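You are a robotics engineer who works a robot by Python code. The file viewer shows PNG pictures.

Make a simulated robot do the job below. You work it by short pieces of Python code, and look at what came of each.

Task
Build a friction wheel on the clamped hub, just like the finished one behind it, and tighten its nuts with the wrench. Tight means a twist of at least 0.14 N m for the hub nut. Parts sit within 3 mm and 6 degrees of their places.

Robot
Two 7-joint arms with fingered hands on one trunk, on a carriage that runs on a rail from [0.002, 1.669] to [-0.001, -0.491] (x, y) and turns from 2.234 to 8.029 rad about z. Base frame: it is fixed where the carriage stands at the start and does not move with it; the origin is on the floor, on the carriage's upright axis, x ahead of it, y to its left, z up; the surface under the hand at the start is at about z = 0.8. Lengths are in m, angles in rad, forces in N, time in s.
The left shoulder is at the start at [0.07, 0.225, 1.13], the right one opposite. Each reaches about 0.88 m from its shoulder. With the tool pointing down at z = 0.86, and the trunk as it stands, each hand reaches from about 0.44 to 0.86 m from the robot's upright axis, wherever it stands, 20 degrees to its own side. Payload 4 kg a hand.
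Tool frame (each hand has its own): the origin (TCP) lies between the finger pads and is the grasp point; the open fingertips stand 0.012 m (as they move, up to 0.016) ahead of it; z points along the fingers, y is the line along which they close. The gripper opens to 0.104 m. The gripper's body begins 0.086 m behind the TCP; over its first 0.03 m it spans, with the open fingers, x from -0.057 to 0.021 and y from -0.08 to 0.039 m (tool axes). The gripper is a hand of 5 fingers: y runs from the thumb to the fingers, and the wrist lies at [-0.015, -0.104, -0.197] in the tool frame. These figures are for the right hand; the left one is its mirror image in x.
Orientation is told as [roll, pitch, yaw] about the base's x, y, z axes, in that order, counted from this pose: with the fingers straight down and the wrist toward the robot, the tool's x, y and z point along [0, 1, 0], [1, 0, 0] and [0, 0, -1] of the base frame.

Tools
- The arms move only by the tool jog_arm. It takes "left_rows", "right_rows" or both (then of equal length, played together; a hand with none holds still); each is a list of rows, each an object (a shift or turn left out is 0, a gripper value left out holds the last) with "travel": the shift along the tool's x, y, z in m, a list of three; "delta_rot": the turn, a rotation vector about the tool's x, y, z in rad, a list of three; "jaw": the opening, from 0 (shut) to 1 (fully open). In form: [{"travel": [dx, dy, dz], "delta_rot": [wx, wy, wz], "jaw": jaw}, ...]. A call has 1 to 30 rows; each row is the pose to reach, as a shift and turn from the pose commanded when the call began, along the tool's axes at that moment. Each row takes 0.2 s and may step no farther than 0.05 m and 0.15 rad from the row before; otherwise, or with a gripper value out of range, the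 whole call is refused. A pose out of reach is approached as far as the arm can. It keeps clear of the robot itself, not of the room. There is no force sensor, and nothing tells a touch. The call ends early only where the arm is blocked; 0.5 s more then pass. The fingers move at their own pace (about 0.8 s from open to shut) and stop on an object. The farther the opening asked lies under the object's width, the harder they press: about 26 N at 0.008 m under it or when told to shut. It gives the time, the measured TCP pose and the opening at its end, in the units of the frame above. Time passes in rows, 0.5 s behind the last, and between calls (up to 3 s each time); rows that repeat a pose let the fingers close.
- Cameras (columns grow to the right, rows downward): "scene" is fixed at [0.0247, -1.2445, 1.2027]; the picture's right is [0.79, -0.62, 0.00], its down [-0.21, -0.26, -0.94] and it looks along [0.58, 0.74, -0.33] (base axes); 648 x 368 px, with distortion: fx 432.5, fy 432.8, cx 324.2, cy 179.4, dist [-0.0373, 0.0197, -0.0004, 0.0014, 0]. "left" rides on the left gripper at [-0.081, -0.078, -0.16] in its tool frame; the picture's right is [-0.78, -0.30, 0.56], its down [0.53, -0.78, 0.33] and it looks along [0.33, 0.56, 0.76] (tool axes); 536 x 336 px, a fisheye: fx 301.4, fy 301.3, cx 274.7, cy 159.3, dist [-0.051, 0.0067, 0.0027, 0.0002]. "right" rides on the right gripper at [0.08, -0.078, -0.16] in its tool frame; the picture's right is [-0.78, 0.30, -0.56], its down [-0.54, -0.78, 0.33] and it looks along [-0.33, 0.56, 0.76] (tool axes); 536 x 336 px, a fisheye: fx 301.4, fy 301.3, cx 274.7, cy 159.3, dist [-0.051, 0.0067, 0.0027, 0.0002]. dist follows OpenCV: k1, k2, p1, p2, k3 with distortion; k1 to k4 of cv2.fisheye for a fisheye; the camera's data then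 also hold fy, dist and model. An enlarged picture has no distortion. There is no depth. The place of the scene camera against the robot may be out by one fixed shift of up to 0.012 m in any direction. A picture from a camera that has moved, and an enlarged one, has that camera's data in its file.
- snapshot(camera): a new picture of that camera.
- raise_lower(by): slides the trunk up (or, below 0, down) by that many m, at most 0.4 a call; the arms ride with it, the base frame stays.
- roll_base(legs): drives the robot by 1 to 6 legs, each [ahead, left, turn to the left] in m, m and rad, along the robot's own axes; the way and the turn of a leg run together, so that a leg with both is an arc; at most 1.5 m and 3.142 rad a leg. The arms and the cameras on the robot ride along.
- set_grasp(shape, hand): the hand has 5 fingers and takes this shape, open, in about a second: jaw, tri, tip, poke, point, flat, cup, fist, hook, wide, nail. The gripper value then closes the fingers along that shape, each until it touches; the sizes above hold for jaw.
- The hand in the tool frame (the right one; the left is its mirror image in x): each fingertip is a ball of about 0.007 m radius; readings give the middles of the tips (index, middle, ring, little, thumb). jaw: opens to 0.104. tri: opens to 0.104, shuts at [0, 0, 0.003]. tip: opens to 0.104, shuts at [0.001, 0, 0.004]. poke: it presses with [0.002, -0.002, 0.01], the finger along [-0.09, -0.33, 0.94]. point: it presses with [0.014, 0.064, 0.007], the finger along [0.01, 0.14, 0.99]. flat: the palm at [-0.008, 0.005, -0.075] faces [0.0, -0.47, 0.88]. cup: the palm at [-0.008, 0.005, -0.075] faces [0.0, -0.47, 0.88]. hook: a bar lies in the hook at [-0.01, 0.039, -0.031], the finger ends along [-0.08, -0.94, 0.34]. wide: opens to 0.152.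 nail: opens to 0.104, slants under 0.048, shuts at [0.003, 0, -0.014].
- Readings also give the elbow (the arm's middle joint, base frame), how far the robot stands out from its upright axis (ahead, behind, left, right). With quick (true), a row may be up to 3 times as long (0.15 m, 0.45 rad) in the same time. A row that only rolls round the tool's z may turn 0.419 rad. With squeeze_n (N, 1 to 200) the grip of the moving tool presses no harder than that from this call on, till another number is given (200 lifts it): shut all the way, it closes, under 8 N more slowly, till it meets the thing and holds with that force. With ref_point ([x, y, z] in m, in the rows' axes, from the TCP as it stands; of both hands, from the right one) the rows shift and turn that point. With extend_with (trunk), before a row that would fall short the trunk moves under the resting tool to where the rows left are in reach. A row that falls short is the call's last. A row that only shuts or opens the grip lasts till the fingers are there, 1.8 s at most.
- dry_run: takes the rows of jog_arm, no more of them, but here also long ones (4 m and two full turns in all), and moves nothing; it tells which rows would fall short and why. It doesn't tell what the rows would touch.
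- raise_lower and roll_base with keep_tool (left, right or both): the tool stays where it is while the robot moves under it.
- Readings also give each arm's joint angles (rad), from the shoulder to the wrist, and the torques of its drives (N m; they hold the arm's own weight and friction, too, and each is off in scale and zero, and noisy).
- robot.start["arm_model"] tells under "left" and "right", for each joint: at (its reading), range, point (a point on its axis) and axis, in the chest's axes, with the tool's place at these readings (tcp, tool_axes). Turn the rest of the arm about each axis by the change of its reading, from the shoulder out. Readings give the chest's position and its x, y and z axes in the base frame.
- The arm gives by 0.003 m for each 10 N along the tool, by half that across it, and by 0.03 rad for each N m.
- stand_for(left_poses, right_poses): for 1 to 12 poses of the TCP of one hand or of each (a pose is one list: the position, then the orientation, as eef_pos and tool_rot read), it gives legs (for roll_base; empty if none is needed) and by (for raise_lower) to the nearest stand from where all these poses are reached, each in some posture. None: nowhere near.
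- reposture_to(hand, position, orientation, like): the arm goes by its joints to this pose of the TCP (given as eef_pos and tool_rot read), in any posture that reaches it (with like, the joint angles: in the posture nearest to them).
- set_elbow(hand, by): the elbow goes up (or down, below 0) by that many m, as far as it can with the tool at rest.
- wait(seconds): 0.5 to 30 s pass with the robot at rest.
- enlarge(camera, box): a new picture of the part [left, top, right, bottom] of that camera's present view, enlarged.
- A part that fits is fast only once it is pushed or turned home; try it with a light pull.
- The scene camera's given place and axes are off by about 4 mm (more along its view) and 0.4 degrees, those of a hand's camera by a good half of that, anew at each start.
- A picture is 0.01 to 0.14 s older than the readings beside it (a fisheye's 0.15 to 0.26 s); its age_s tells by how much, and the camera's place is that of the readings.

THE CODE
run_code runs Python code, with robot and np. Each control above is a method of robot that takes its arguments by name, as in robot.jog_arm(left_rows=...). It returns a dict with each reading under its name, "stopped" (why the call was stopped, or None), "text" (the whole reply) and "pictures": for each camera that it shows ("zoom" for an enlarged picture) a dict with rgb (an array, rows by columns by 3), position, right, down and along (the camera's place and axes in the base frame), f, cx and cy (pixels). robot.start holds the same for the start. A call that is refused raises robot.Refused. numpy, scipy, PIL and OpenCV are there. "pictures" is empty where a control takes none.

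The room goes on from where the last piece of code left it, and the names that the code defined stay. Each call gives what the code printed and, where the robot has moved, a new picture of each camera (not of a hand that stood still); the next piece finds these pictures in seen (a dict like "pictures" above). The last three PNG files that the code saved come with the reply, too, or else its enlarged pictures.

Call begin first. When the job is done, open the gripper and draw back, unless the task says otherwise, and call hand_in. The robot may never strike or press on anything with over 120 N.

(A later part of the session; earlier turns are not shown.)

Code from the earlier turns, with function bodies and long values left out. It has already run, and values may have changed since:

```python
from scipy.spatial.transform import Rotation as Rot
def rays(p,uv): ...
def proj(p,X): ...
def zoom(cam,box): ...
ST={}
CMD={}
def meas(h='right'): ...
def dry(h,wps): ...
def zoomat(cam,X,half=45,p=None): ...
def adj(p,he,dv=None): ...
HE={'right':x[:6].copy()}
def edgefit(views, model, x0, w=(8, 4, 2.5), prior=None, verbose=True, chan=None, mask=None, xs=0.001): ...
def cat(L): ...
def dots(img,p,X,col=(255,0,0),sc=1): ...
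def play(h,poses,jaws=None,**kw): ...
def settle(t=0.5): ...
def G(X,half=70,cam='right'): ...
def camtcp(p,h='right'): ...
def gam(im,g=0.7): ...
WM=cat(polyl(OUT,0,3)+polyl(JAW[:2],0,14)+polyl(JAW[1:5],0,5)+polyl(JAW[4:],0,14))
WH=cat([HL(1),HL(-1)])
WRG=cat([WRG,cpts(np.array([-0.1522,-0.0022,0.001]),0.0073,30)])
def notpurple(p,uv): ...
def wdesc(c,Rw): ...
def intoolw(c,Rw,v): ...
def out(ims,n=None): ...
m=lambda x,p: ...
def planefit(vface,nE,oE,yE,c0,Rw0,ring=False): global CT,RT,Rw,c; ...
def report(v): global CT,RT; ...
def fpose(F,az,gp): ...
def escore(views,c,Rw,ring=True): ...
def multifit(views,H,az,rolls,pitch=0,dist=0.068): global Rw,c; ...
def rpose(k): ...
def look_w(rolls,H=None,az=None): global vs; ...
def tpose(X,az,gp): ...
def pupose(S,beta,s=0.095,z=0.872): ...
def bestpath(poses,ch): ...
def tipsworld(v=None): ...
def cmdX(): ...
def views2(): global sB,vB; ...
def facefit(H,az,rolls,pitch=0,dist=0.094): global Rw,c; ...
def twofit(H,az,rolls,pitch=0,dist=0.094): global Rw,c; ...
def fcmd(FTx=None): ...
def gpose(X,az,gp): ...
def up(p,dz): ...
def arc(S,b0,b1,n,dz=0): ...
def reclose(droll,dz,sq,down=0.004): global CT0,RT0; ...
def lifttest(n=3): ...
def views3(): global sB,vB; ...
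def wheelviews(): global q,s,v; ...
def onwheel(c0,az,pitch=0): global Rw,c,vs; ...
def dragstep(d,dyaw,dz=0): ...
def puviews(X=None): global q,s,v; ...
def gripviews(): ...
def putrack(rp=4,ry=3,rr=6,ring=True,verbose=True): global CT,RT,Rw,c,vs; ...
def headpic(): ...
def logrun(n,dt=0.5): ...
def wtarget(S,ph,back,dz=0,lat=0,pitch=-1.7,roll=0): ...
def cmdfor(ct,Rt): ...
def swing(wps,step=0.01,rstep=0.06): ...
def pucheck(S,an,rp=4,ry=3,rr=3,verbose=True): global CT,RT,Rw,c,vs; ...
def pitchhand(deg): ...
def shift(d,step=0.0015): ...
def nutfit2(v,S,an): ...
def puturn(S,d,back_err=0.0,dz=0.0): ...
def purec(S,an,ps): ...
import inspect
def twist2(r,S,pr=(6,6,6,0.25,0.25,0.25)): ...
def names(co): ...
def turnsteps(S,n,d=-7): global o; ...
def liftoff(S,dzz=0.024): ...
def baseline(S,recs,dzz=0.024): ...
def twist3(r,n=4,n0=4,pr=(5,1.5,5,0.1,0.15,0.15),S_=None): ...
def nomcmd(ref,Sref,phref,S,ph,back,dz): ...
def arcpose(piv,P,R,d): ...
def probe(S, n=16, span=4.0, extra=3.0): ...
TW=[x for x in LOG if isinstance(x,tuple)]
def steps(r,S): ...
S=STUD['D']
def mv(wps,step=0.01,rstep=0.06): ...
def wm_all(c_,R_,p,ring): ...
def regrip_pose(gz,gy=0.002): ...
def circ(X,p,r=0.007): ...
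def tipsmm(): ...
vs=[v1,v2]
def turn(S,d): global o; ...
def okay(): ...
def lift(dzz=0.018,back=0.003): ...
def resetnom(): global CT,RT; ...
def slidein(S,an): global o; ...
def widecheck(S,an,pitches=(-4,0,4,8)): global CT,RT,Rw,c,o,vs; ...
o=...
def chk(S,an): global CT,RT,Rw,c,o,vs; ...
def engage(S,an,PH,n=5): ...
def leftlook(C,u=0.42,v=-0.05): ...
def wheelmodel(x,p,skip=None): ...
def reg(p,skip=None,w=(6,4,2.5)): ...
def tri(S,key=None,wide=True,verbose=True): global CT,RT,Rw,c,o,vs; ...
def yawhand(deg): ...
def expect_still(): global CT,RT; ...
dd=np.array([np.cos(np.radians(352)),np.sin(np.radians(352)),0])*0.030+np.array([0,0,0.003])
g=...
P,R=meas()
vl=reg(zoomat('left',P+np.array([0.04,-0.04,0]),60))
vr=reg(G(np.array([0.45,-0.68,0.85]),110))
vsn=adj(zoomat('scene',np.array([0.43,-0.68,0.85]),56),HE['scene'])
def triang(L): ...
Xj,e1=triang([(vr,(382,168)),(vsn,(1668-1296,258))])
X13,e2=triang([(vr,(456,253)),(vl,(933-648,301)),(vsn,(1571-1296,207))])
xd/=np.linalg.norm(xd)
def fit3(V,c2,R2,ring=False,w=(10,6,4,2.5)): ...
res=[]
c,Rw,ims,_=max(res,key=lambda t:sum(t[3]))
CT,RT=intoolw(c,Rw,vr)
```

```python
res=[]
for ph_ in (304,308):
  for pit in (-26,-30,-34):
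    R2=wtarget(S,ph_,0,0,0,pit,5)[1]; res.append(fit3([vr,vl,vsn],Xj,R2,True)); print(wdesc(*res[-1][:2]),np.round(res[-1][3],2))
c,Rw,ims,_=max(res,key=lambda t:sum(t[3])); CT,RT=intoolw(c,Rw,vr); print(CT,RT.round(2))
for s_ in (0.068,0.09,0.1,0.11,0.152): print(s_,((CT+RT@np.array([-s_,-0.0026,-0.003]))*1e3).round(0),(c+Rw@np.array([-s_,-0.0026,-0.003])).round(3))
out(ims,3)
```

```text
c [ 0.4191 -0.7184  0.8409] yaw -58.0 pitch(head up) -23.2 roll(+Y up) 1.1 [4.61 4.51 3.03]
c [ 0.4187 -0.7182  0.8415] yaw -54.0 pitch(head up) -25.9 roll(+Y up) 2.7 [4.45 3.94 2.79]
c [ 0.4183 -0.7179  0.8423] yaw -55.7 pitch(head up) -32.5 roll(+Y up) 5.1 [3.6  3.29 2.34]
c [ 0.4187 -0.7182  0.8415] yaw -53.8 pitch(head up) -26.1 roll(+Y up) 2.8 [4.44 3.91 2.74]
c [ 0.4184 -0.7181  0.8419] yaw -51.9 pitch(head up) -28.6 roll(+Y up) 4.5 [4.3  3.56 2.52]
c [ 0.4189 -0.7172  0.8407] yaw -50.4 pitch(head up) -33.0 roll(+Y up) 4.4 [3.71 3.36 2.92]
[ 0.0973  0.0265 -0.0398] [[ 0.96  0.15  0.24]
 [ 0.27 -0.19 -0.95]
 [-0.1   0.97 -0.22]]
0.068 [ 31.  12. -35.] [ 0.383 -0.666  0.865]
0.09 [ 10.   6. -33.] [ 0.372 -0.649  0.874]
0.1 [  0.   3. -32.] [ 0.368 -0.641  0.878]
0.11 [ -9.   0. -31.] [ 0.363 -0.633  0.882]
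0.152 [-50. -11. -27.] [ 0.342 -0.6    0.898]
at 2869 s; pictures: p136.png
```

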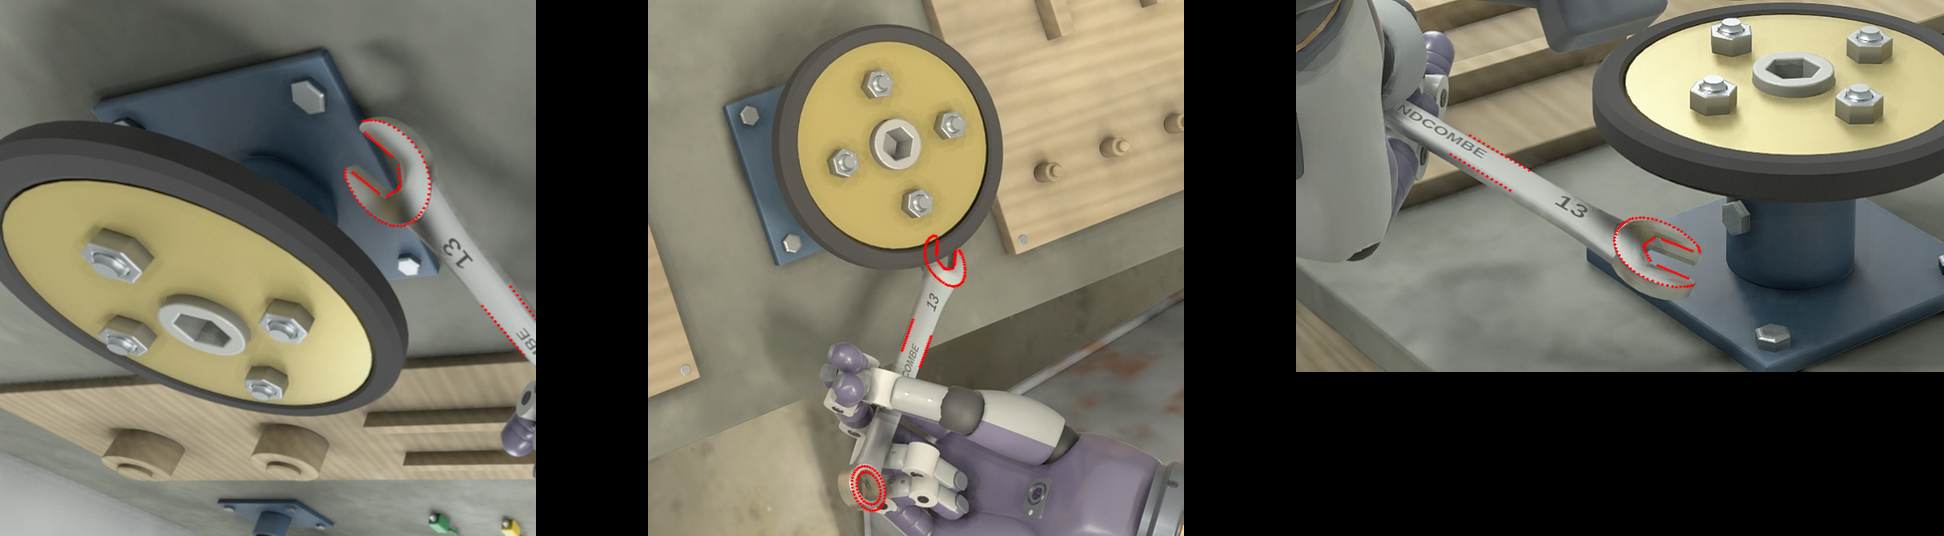

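```python
P,R=CMD['right']; g=c+Rw@np.array([-0.098,-0.0026,-0.003])+np.array([0.002,0.001,0.001]); ax=np.array([-Rw[1,0],Rw[0,0],0]); ax/=np.linalg.norm(ax)
def pitched(deg,d): Q=Rot.from_rotvec(-ax*np.radians(deg)).as_matrix(); return g+Q@(P-g)+d,Q@R
wps=[pitched(4,np.array([0.0,-0.020,0.002])),pitched(20,np.array([0.0,-0.022,0.022])),pitched(20,np.array([0.045,0.030,0.024]))]
print(dry('right',wps))
mv(wps,step=0.012,rstep=0.07)
print(tipsmm(),ST['time'])
tri(S); print(c,CT)
P,R=meas()
out(o['ims']+[gam(zoomat('scene',P+np.array([0.03,-0.03,-0.02]),70)['rgb']),gam(zoom('right',[220,135,330,245])['rgb']),gam(zoomat('left',P,30)['rgb'])],3)
```

```text
every row is in reach
right fingertips at the last pose, as now bent (base frame): [[0.444, -0.593, 0.903], [0.43, -0.583, 0.907], [0.372, -0.61, 0.912], [0.361, -0.604, 0.912], [0.435, -0.595, 0.89]]
[[5.7, -2.2, 0.9], [-9.8, -7.8, -4.3], [-1.2, 11.6, -4.9]] 2872.2
back -11.0 lat 3.5 z 23.6 phi 301.0 pitch -2.4 roll 1.7 sc [3.11 3.1  3.03] grip [  1.8   4.3 -31.6] yaw -7.0 hp -14.8 dsn [-0.3  0.  -0.2]
[ 0.466  -0.6961  0.8986] [ 0.0969  0.0259 -0.0413]
at 2872 s; pictures: scene, right, p137.png
```

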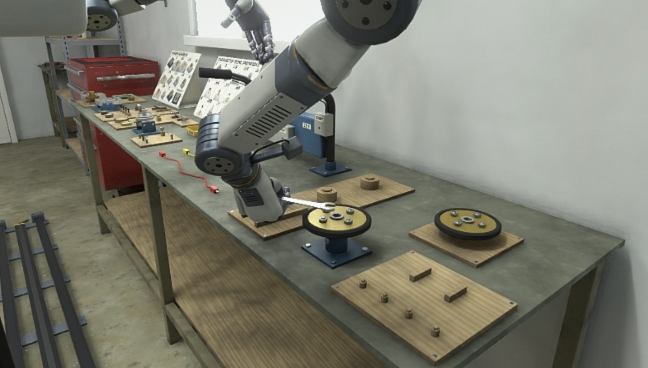

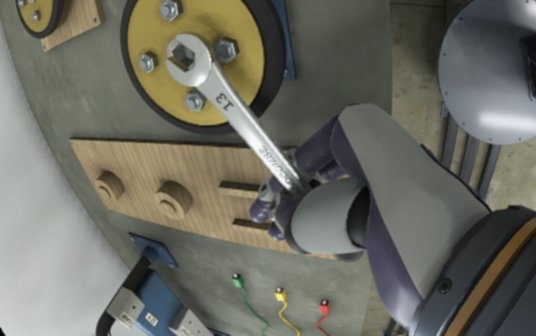

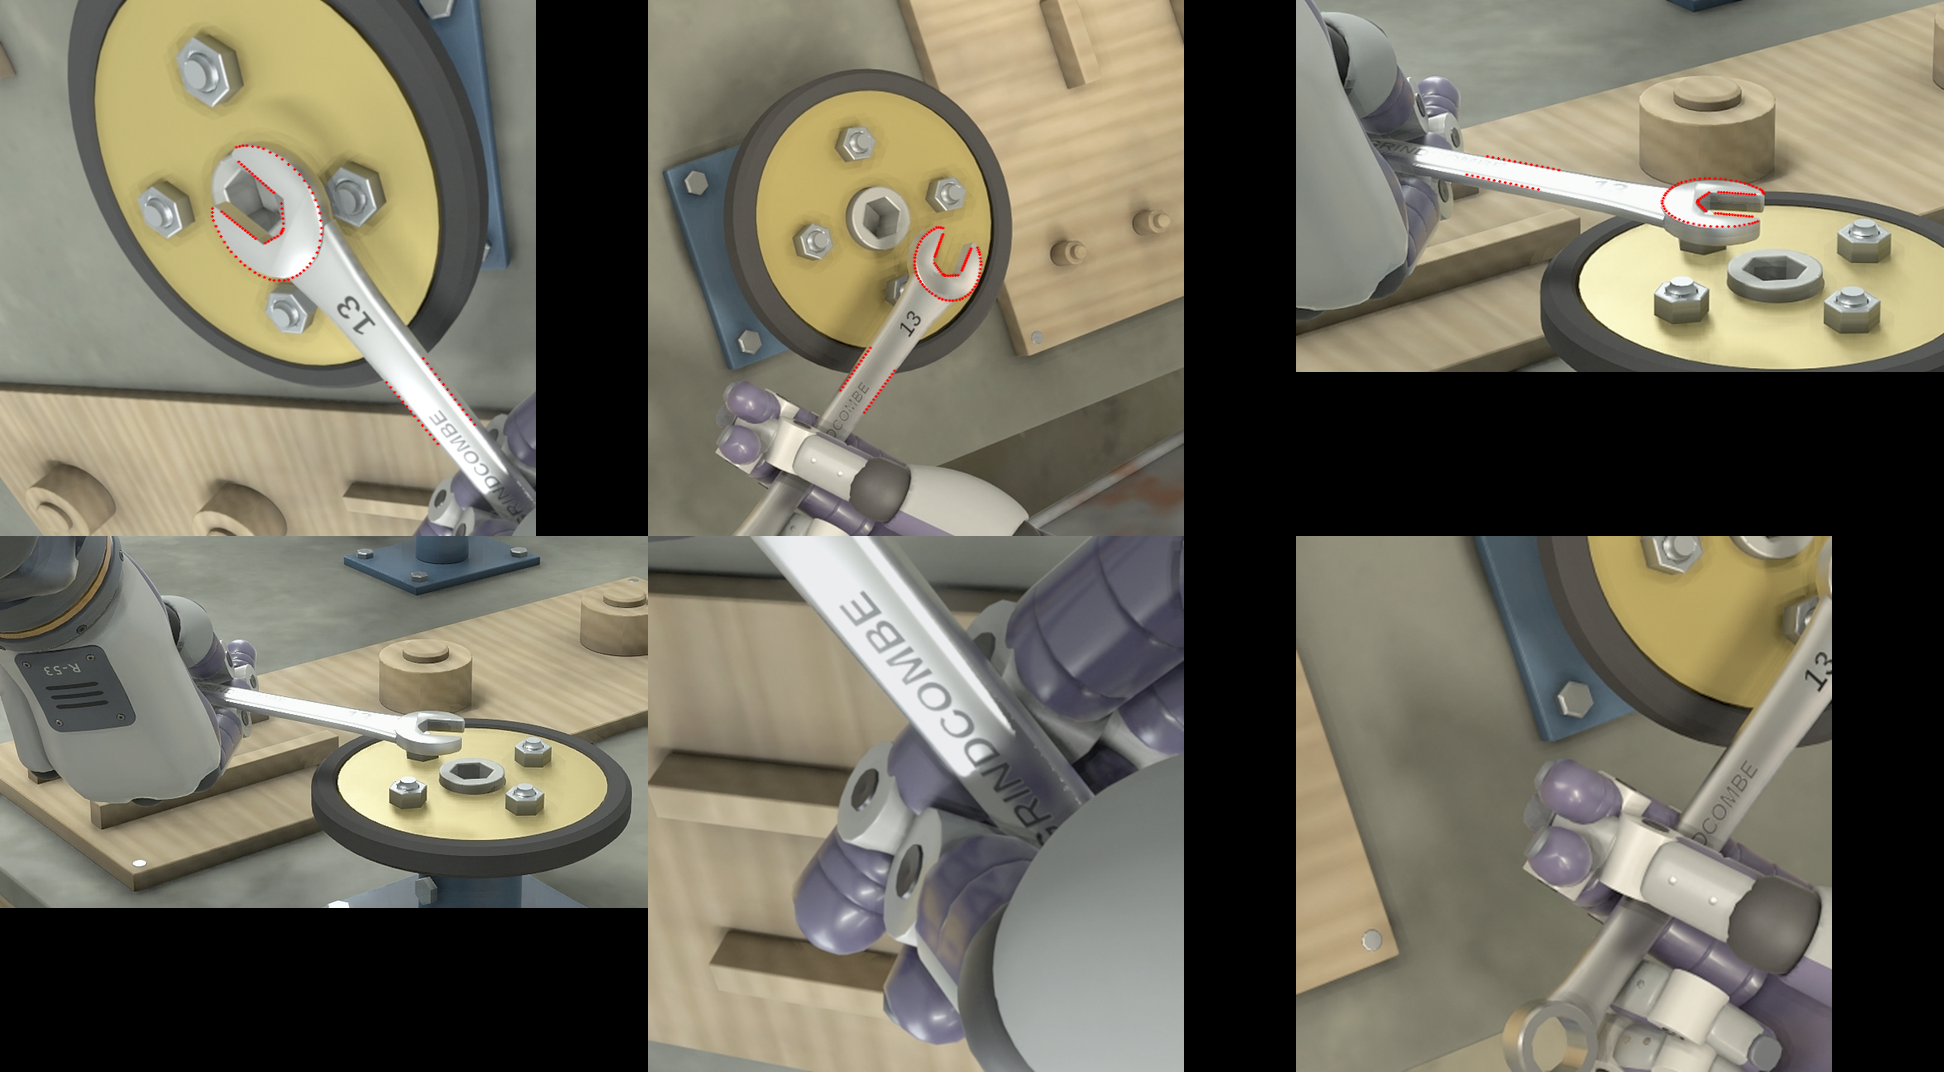

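```python
PH=316; an=3.5
wps=[cmdfor(*wtarget(S,PH,0.021,0.016,pitch=-6,roll=0))]
print(dry('right',wps+[cmdfor(*wtarget(S,PH,0.0,0.001,pitch=-6,roll=0)),cmdfor(*wtarget(S,270,0.0,0.001,pitch=-6,roll=0))]))
mv(wps,step=0.012,rstep=0.07); settle(1.0)
print(tipsmm(),ST['time'])
tri(S,wide=False); print(c,CT)
out(o['ims'],3)
```

```text
every row is in reach
right fingertips at the last pose, as now bent (base frame): [[0.491, -0.594, 0.885], [0.484, -0.578, 0.89], [0.421, -0.572, 0.897], [0.414, -0.561, 0.898], [0.482, -0.59, 0.873]]
[[5.7, -2.2, 0.9], [-9.8, -7.8, -4.3], [-1.2, 11.6, -4.9]] 2875.2
back 21.9 lat 2.7 z 14.7 phi 316.3 pitch -6.3 roll -0.2 sc [3.14 3.07 2.99] grip [  1.9   4.2 -32. ] yaw -6.8 hp -15.0 dsn [-0.7  0.  -0.1]
[ 0.4379 -0.6778  0.8897] [ 0.097   0.0262 -0.0415]
at 2875 s; pictures: scene, right, p138.png
```

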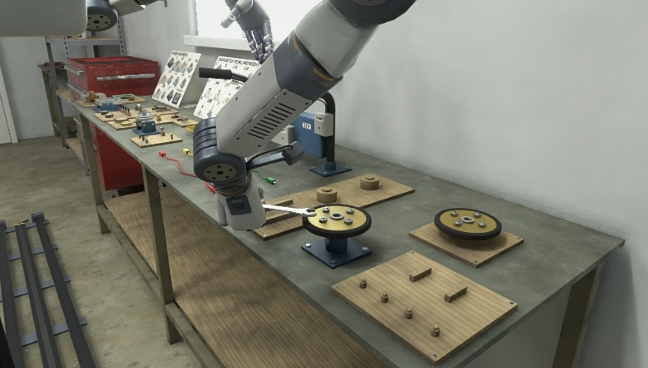

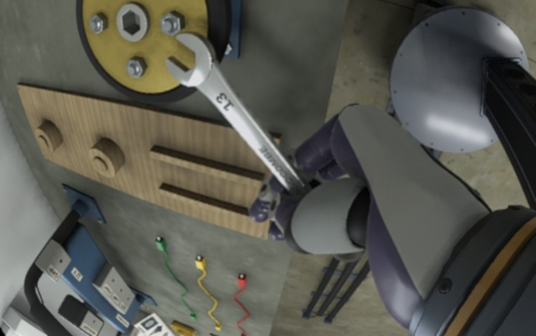

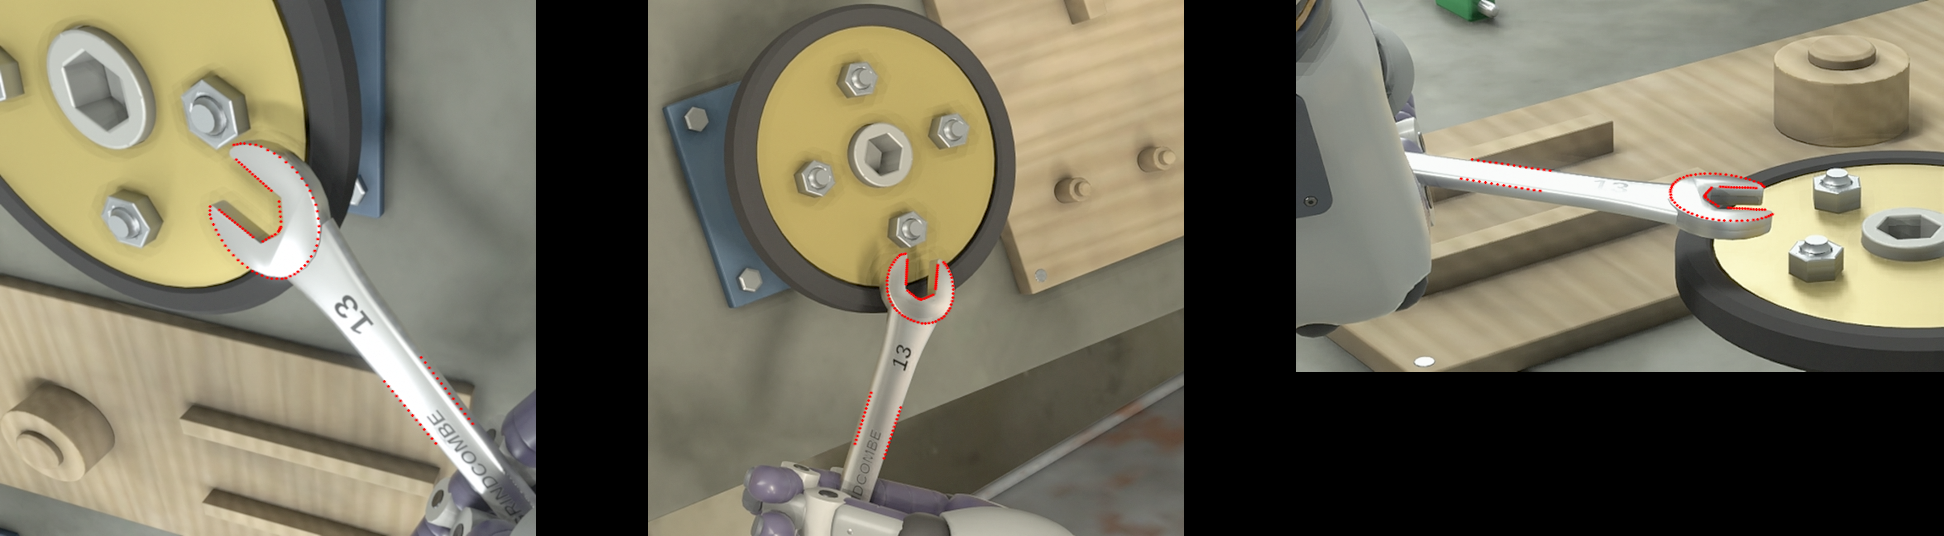

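```python
PH=317
mv([cmdfor(*wtarget(S,PH,0.020,0.006,pitch=-6,roll=0)),cmdfor(*wtarget(S,PH,0.019,0.0015,pitch=-6,roll=0))],step=0.004); settle()
tri(S,wide=False)
P,R=CMD['right']; mv([(P+o['ja']*(o['back']-0.0135)-o['jl']*o['lat']+np.array([0,0,0.0008-o['z']]),R)],step=0.002); settle()
tri(S,wide=False)
out(o['ims'],3)
```

```text
back 20.0 lat -0.7 z 2.3 phi 316.8 pitch -5.8 roll -0.0 sc [3.13 3.08 3.08] grip [  1.8   4.4 -32. ] yaw -6.8 hp -14.9 dsn [-0.2  0.1 -0.2]
back 12.9 lat -0.7 z 0.8 phi 316.8 pitch -5.7 roll 0.2 sc [3.14 3.08 3.05] grip [  1.8   4.6 -31.7] yaw -6.9 hp -14.9 dsn [-0.4  0.1 -0.1]
at 2878 s; pictures: scene, right, p139.png
```

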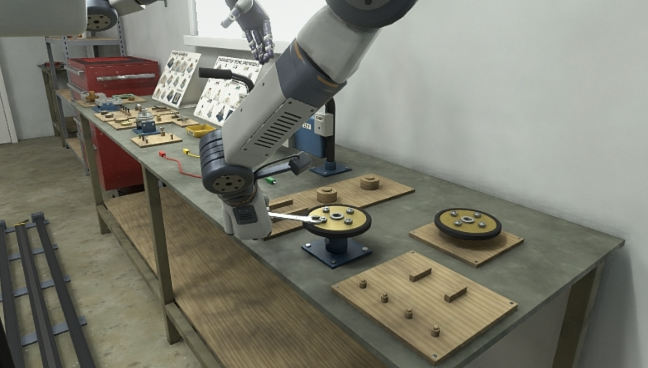

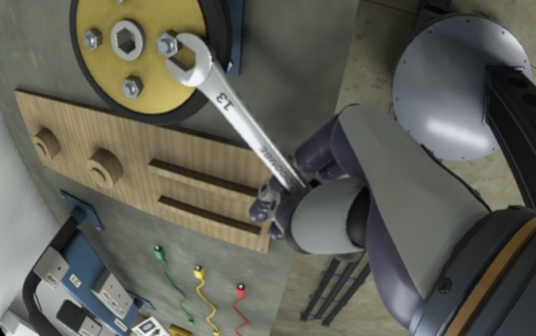

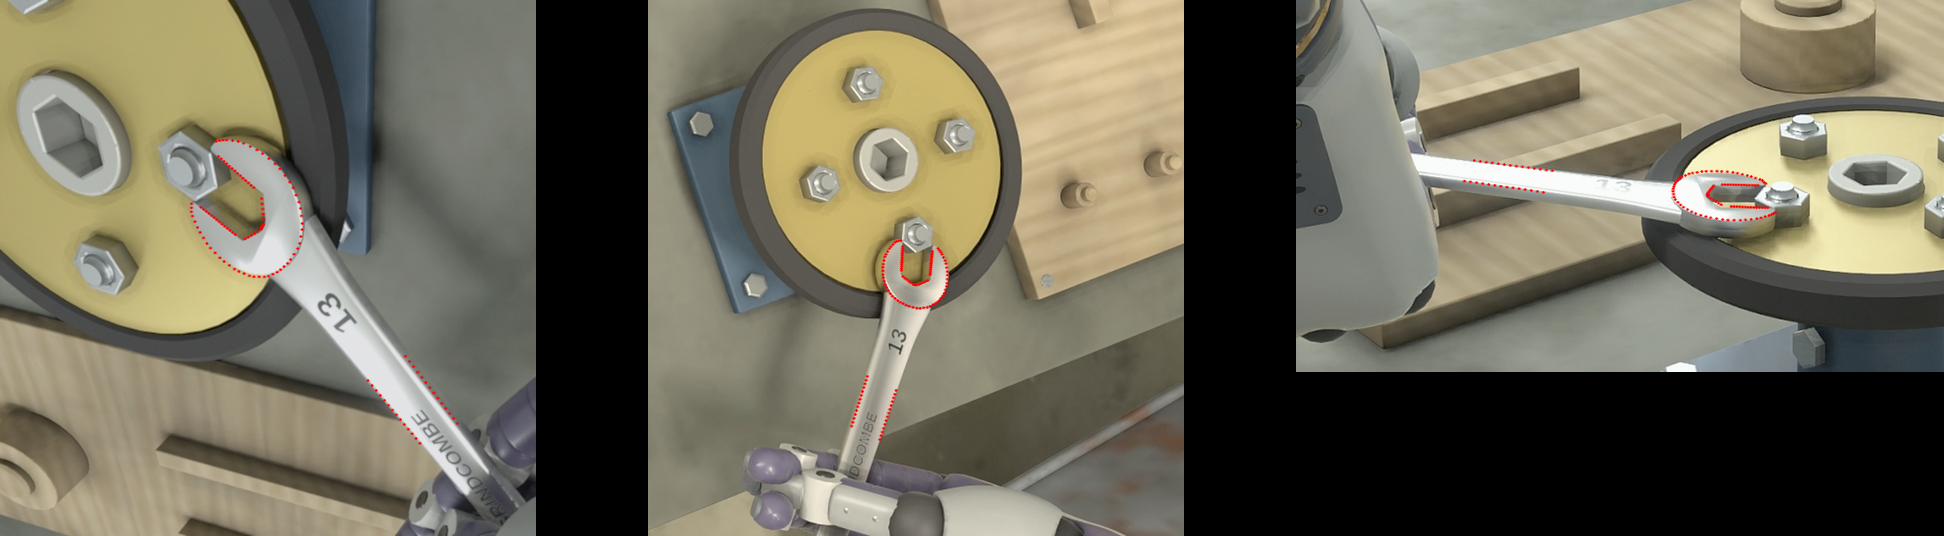

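```python
def nudge(tb,tz=0.0003,gl=1.0):
    P,R=CMD['right']; mv([(P+o['ja']*(o['back']-tb)-o['jl']*o['lat']*gl+np.array([0,0,float(np.clip(tz-o['z'],-0.002,0.002))]),R)],step=0.0015); settle()
    return tri(S,KEY,wide=False)
KEY='D'
nudge(0.0075)
if o['back']<0.009: nudge(0.001,gl=0.5)
out(o['ims'],3)
```

```text
back 7.1 lat -0.7 z 0.9 phi 316.0 pitch -5.6 roll -0.6 sc [3.1  3.02 3.07] grip [  1.8   4.9 -31.3] yaw -7.8 hp -15.0 dsn [-0.2  0.3  0. ]
back 1.8 lat -0.4 z 0.8 phi 316.0 pitch -5.1 roll -0.8 sc [3.05 3.03 3.04] grip [  1.6   5.  -31.4] yaw -7.8 hp -14.4 dsn [-0.2  0.2 -0.1]
at 2882 s; pictures: scene, right, p140.png
```

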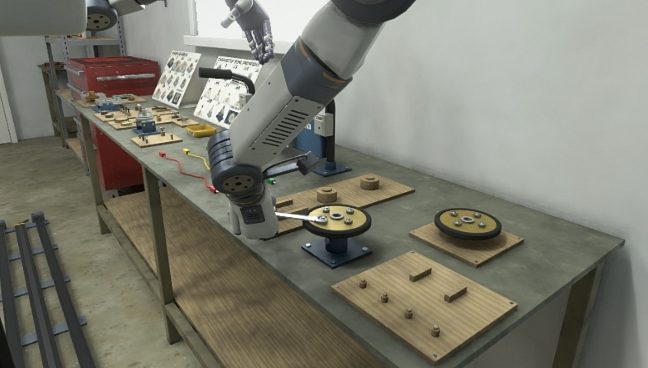

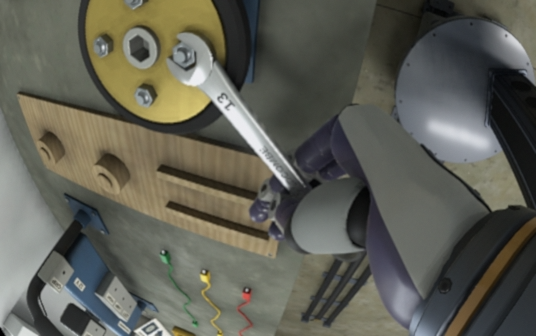

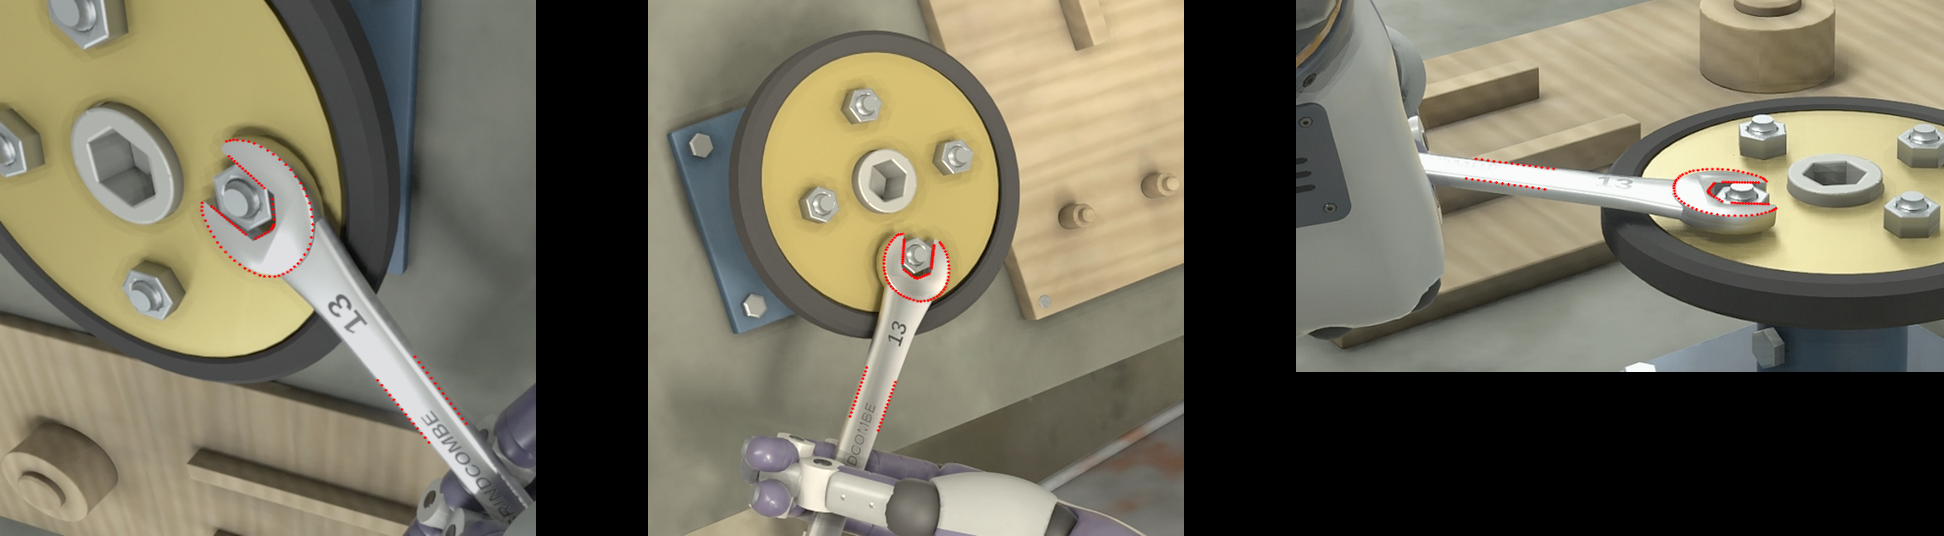

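```python
def turn3(d,tb=0.001,tz=-0.0001):
    P,R=CMD['right']; Pc,_=camtcp(vs[0]); piv=P+(S-Pc); n=max(1,int(np.ceil(abs(d)/1.7)))
    dd=o['ja']*float(np.clip(o['back']-tb,-0.0008,0.0008))+np.array([0,0,float(np.clip(tz-o['z'],-0.0008,0.0008))])
    play('right',[(lambda a:(a[0]+dd*k/n,a[1]))(arcpose(piv,P,R,d*k/n)) for k in range(1,n+1)])
    tri(S,KEY,wide=False); return ok3()
def ok3(): return o['back']<0.003 and o['z']<0.002 and abs(o['lat'])<0.0012 and min(o['scs'])>2.6 and abs(o['roll'])<8 and -0.042<o['grip'][2]<-0.026
for k in range(2):
    if not turn3(-5): print('CHECK'); break
P,R=meas(); print(tipsmm())
out(o['ims']+[gam(zoom('right',[220,135,330,245])['rgb']),gam(zoomat('left',P+R@np.array([-0.02,0,-0.03]),28)['rgb'])],3)
```

```text
back 1.6 lat -0.2 z 1.1 phi 313.0 pitch -5.2 roll -1.1 sc [3.13 3.05 2.92] grip [  1.6   3.8 -32.7] yaw -5.9 hp -14.1 dsn [-0.2  0.1 -0.6]
back 1.7 lat -0.2 z 1.0 phi 307.4 pitch -4.7 roll -1.1 sc [3.15 3.06 2.93] grip [  1.3   3.6 -33.3] yaw -6.5 hp -13.7 dsn [-0.1  0.  -0.4]
[[5.7, -2.2, 0.9], [-9.8, -7.8, -4.3], [-1.2, 11.6, -4.9]]
at 2884 s; pictures: scene, right, p141.png
```

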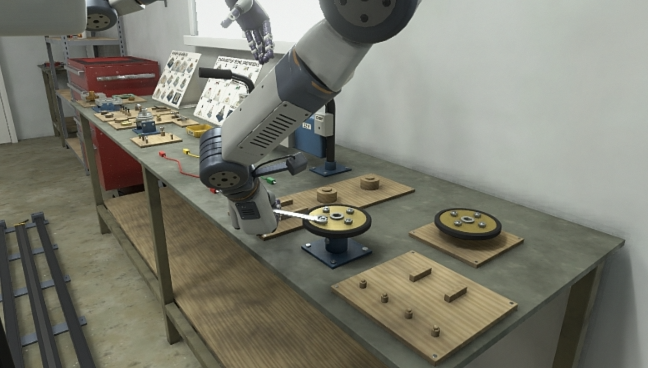

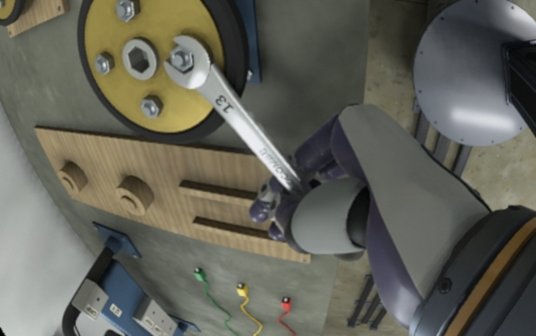

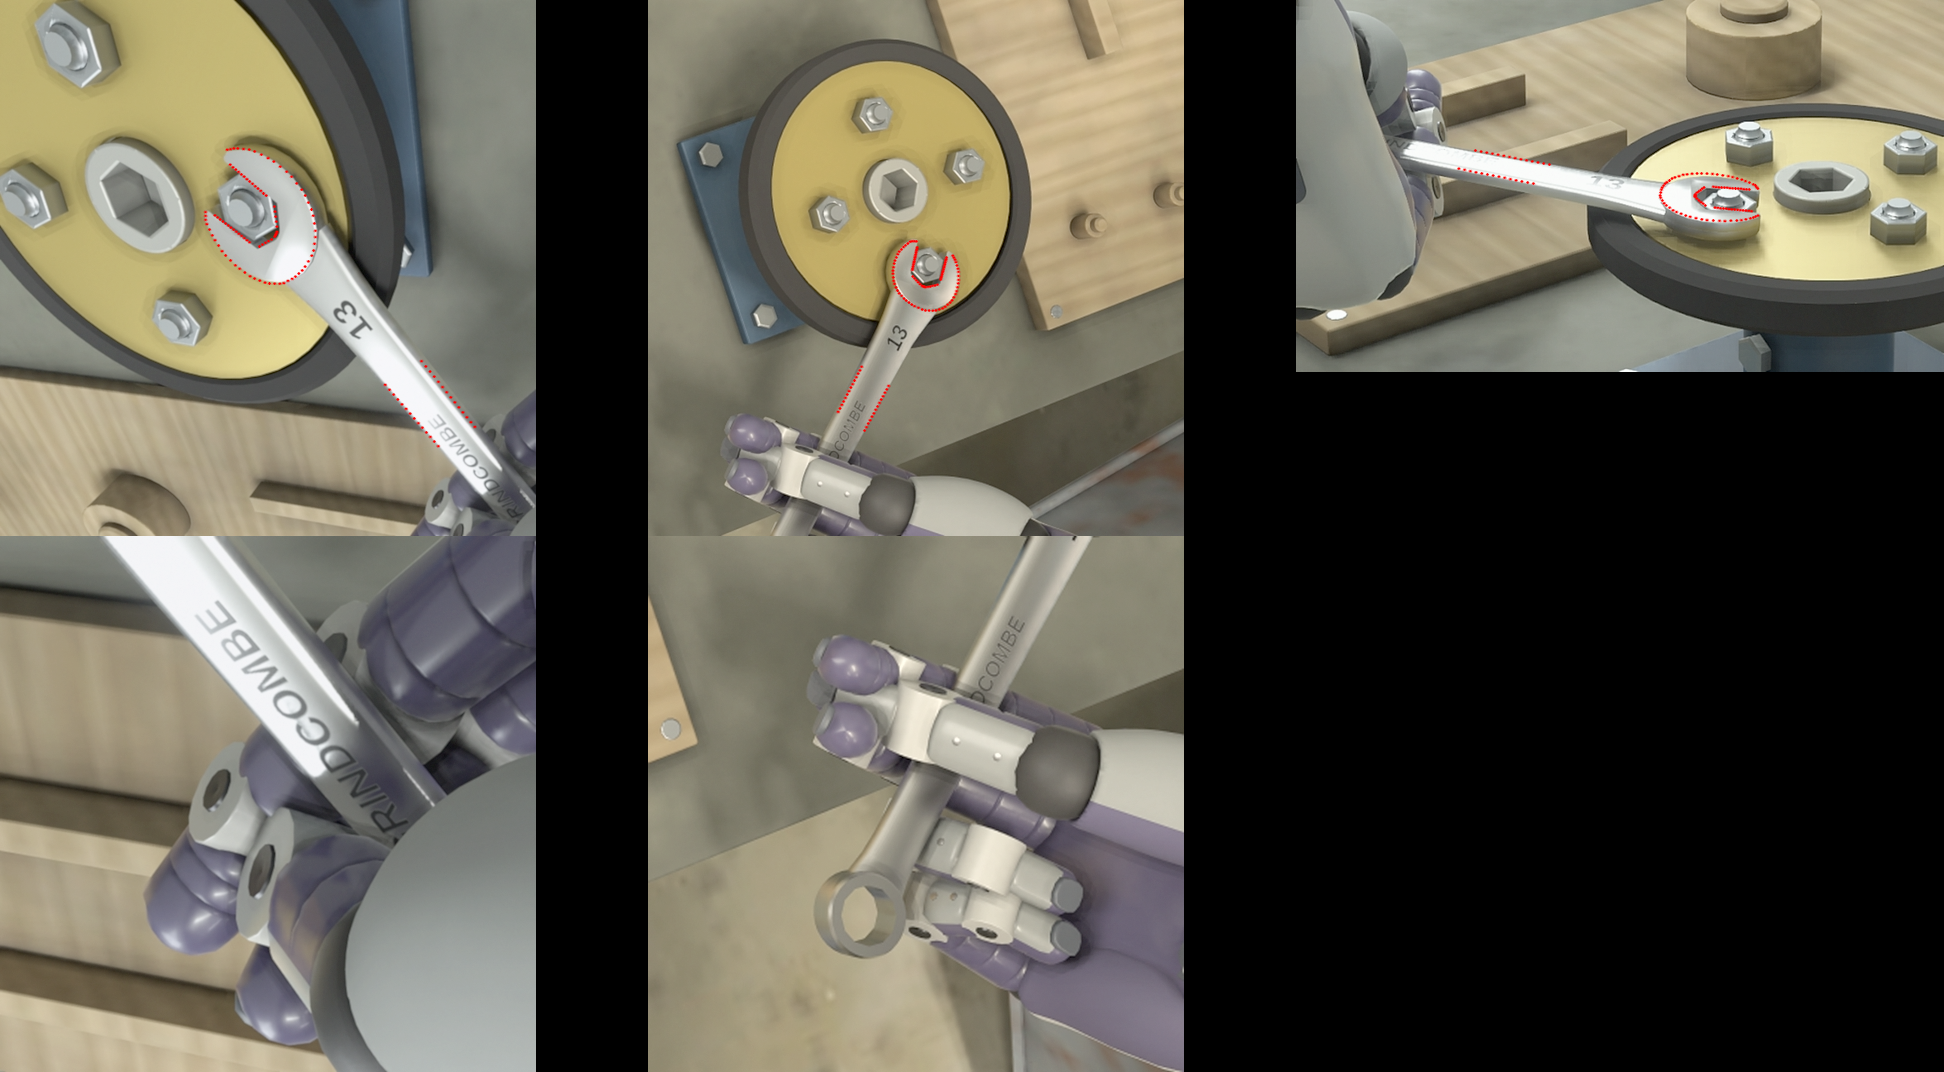

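```python
def turn3(d,tb=0.0016):
    P,R=CMD['right']; Pc,_=camtcp(vs[0]); piv=P+(S-Pc); n=max(1,int(np.ceil(abs(d)/1.7)))
    dd=o['ja']*float(np.clip(o['back']-tb,-0.0005,0.0005))
    play('right',[(lambda a:(a[0]+dd*k/n,a[1]))(arcpose(piv,P,R,d*k/n)) for k in range(1,n+1)])
    tri(S,KEY,wide=False); return ok3()
def lowest():
    P,R=meas(); X=np.array([[x_,0.041,z_] for x_ in(-0.05,0.024) for z_ in(-0.03,-0.09)])@R.T+P; return X[np.argmin(X[:,2])].round(3)
print(lowest())
if turn3(-6) and turn3(-6):
    print(lowest()); TW.append(('D',o['ph'],probe(S))); print(steps(TW[-1][2],S)); tri(S,KEY,wide=False)
P,R=meas(); print(tipsmm(),lowest())
out(o['ims']+[gam(zoomat('scene',P+np.array([0,0,-0.03]),60)['rgb']),gam(zoomat('left',P+R@np.array([-0.02,0,-0.03]),28)['rgb'])],3)
```

```text
[ 0.359 -0.585  0.84 ]
back 1.7 lat -0.2 z 1.1 phi 301.3 pitch -5.0 roll -1.2 sc [3.12 3.05 2.88] grip [  1.2   4.4 -33.6] yaw -6.5 hp -14.1 dsn [-0.1  0.  -0.6]
back 1.8 lat -0.2 z 1.1 phi 294.7 pitch -4.8 roll -1.3 sc [3.11 3.06 2.76] grip [  1.3   3.8 -32.7] yaw -7.2 hp -13.9 dsn [-0.1  0.1 -0.8]
[ 0.383 -0.567  0.84 ]
TWIST 0.129 +- 0.031 [ 0.29 -0.42  1.46  0.08 -0.03  0.01] res [ 0.2 -0.   0.   0.1  0.2 -0.  -0.1] dq [-0.0088  0.002   0.0099  0.0006 -0.0023 -0.0002 -0.006 ] dtau [ 0.85 -0.08  0.71 -0.19 -0.28 -0.08 -0.02]
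[ 0.06  0.21  0.34  0.23 -0.05  0.08  0.24 -0.13  0.28  0.46 -0.13  0.37  0.24  0.28 -0.21  0.03]
back 0.4 lat -0.4 z 0.3 phi 288.4 pitch -6.2 roll -1.9 sc [2.93 2.83 2.82] grip [  2.3   3.9 -33. ] yaw -6.5 hp -15.1 dsn [ 0.2 -0.3 -0.7]
[[5.7, -2.2, 0.9], [-9.8, -7.8, -4.3], [-1.2, 11.6, -4.9]] [ 0.398 -0.56   0.843]
at 2906 s; pictures: scene, right, p142.png
```

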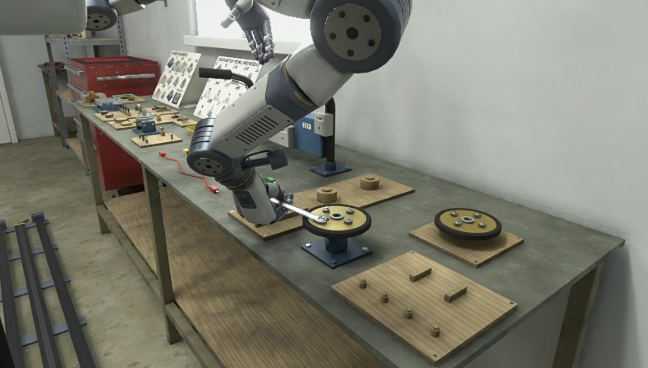

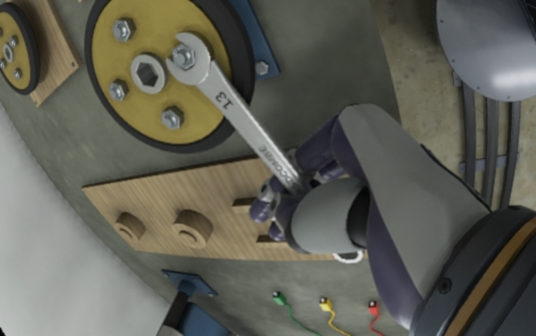

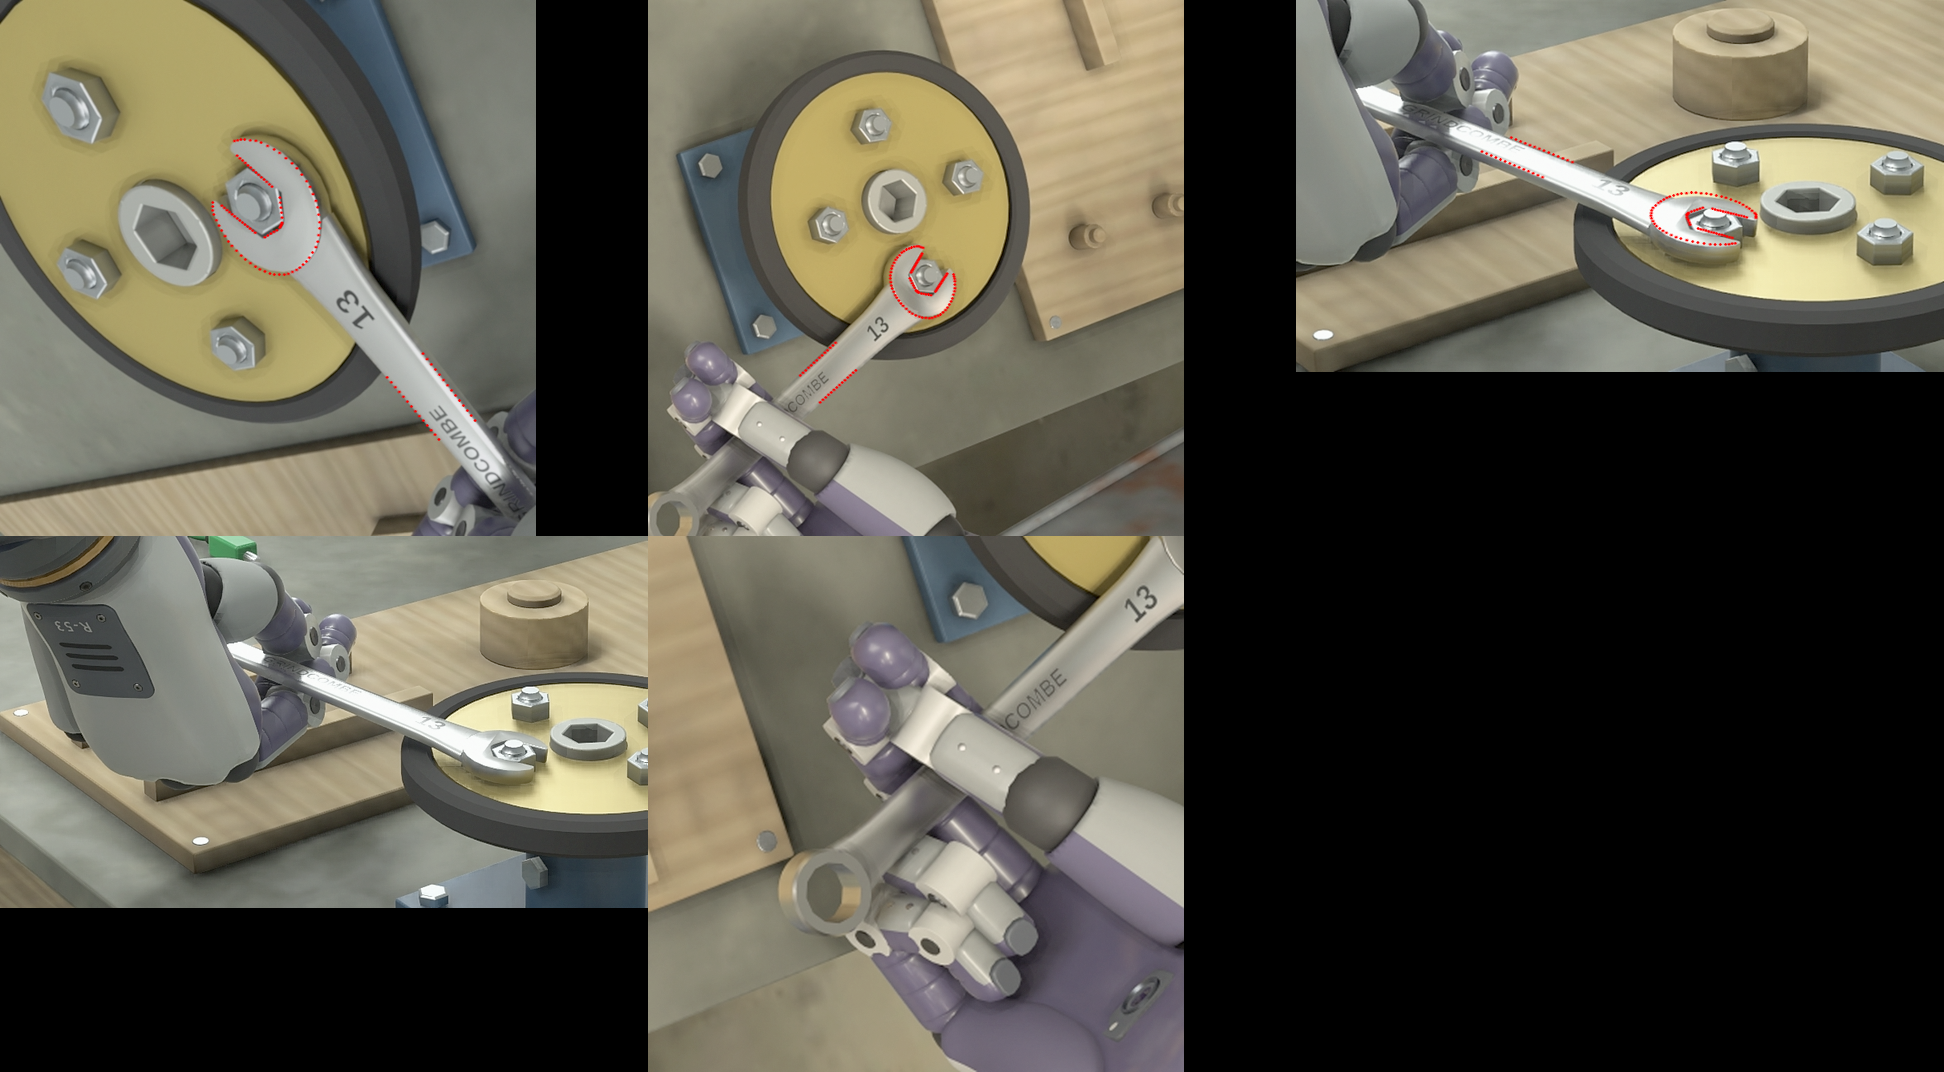

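```python
if turn3(-6) and turn3(-6):
    TW.append(('D',o['ph'],probe(S))); print(steps(TW[-1][2],S)); tri(S,KEY,wide=False)
P,R=meas(); print(tipsmm(),lowest())
out(o['ims'],3)
```

```text
back -0.0 lat -0.0 z 0.3 phi 283.1 pitch -6.6 roll -2.4 sc [2.67 2.85 2.67] grip [  3.9   3.  -35.2] yaw -5.7 hp -15.6 dsn [-0.1 -0.  -1. ]
back 0.0 lat -0.0 z 0.3 phi 277.5 pitch -7.1 roll -2.5 sc [2.72 2.91 2.66] grip [  4.4   3.4 -35.3] yaw -5.1 hp -16.1 dsn [ 0.  -0.1 -1. ]
TWIST 0.179 +- 0.034 [-0.55 -0.46  2.16  0.1  -0.02  0.09] res [-1.1  0.2  1.5  0.1  0.3  0.  -0.2] dq [-0.0125  0.0026  0.0149 -0.0022 -0.0038  0.0058 -0.0085] dtau [ 1.27 -0.29  0.82 -0.21 -0.45  0.09  0.01]
[0.36 0.2  0.04 0.38 0.02 0.26 0.24 0.4  0.2  0.22 0.21 0.03 0.08 0.22 0.23 0.18]
back 0.5 lat -0.3 z 0.2 phi 270.5 pitch -6.6 roll -2.3 sc [2.91 2.94 2.76] grip [  4.2   4.1 -33.9] yaw -5.4 hp -15.6 dsn [ 0.1 -0.1 -0.7]
[[5.7, -2.2, 0.9], [-9.8, -7.8, -4.3], [-1.2, 11.6, -4.9]] [ 0.442 -0.545  0.843]
at 2929 s; pictures: scene, right, p143.png
```

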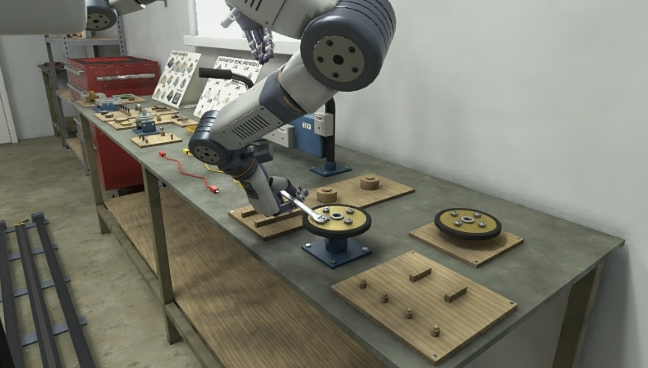

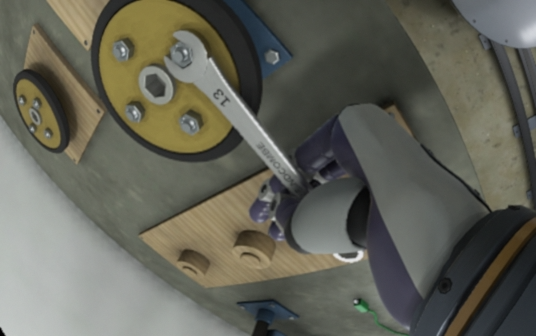

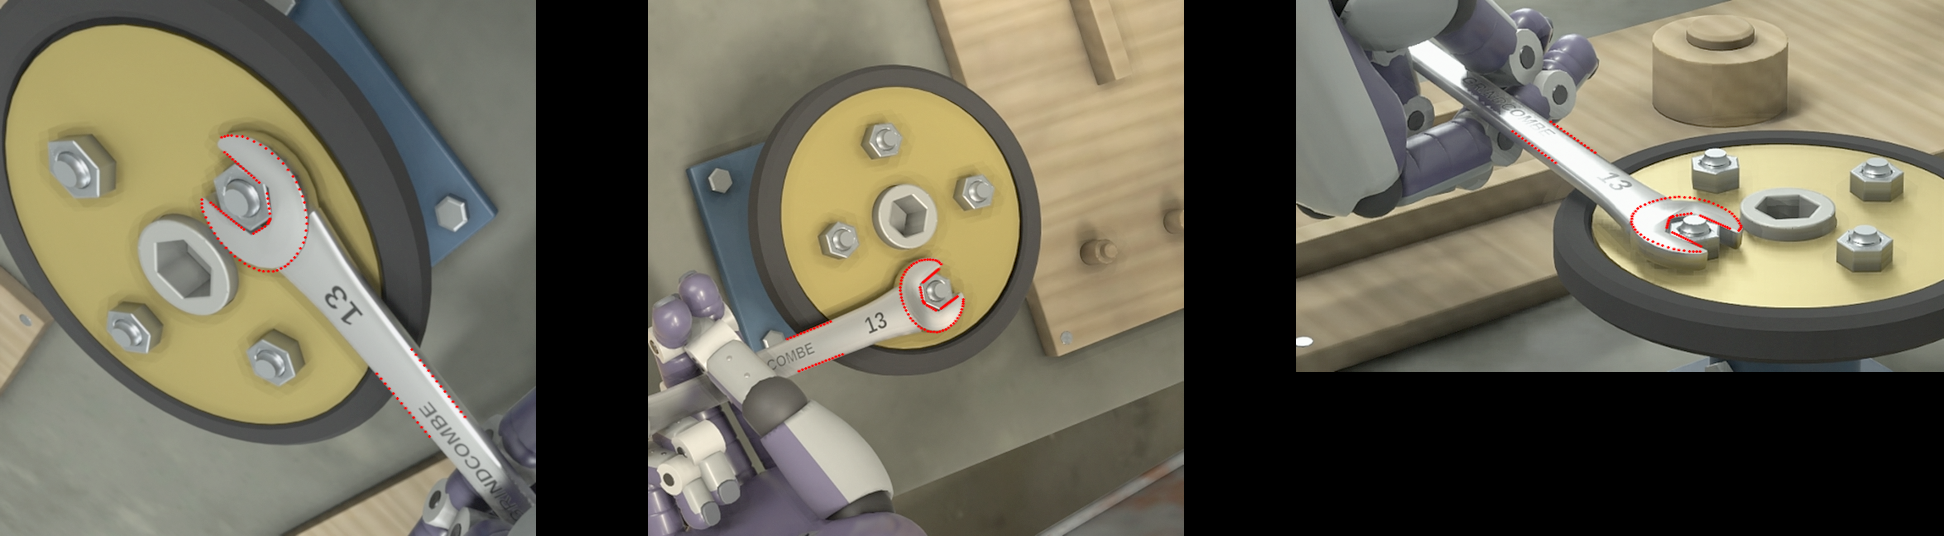

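```python
if turn3(-5) and turn3(-5):
    TW.append(('D',o['ph'],probe(S,n=20))); print(steps(TW[-1][2],S)); tri(S,KEY,wide=False)
P,R=meas(); print(tipsmm(),lowest())
out(o['ims'],3)
```

```text
back 1.5 lat -0.5 z 0.8 phi 266.3 pitch -6.9 roll -2.1 sc [2.91 2.86 2.47] grip [  4.6   2.5 -35.9] yaw -4.4 hp -15.8 dsn [ 0.1 -1.9 -1.1]
[[5.7, -2.2, 0.9], [-9.8, -7.8, -4.3], [-1.2, 11.6, -4.9]] [ 0.455 -0.545  0.842]
at 2930 s; pictures: scene, right, p144.png
```

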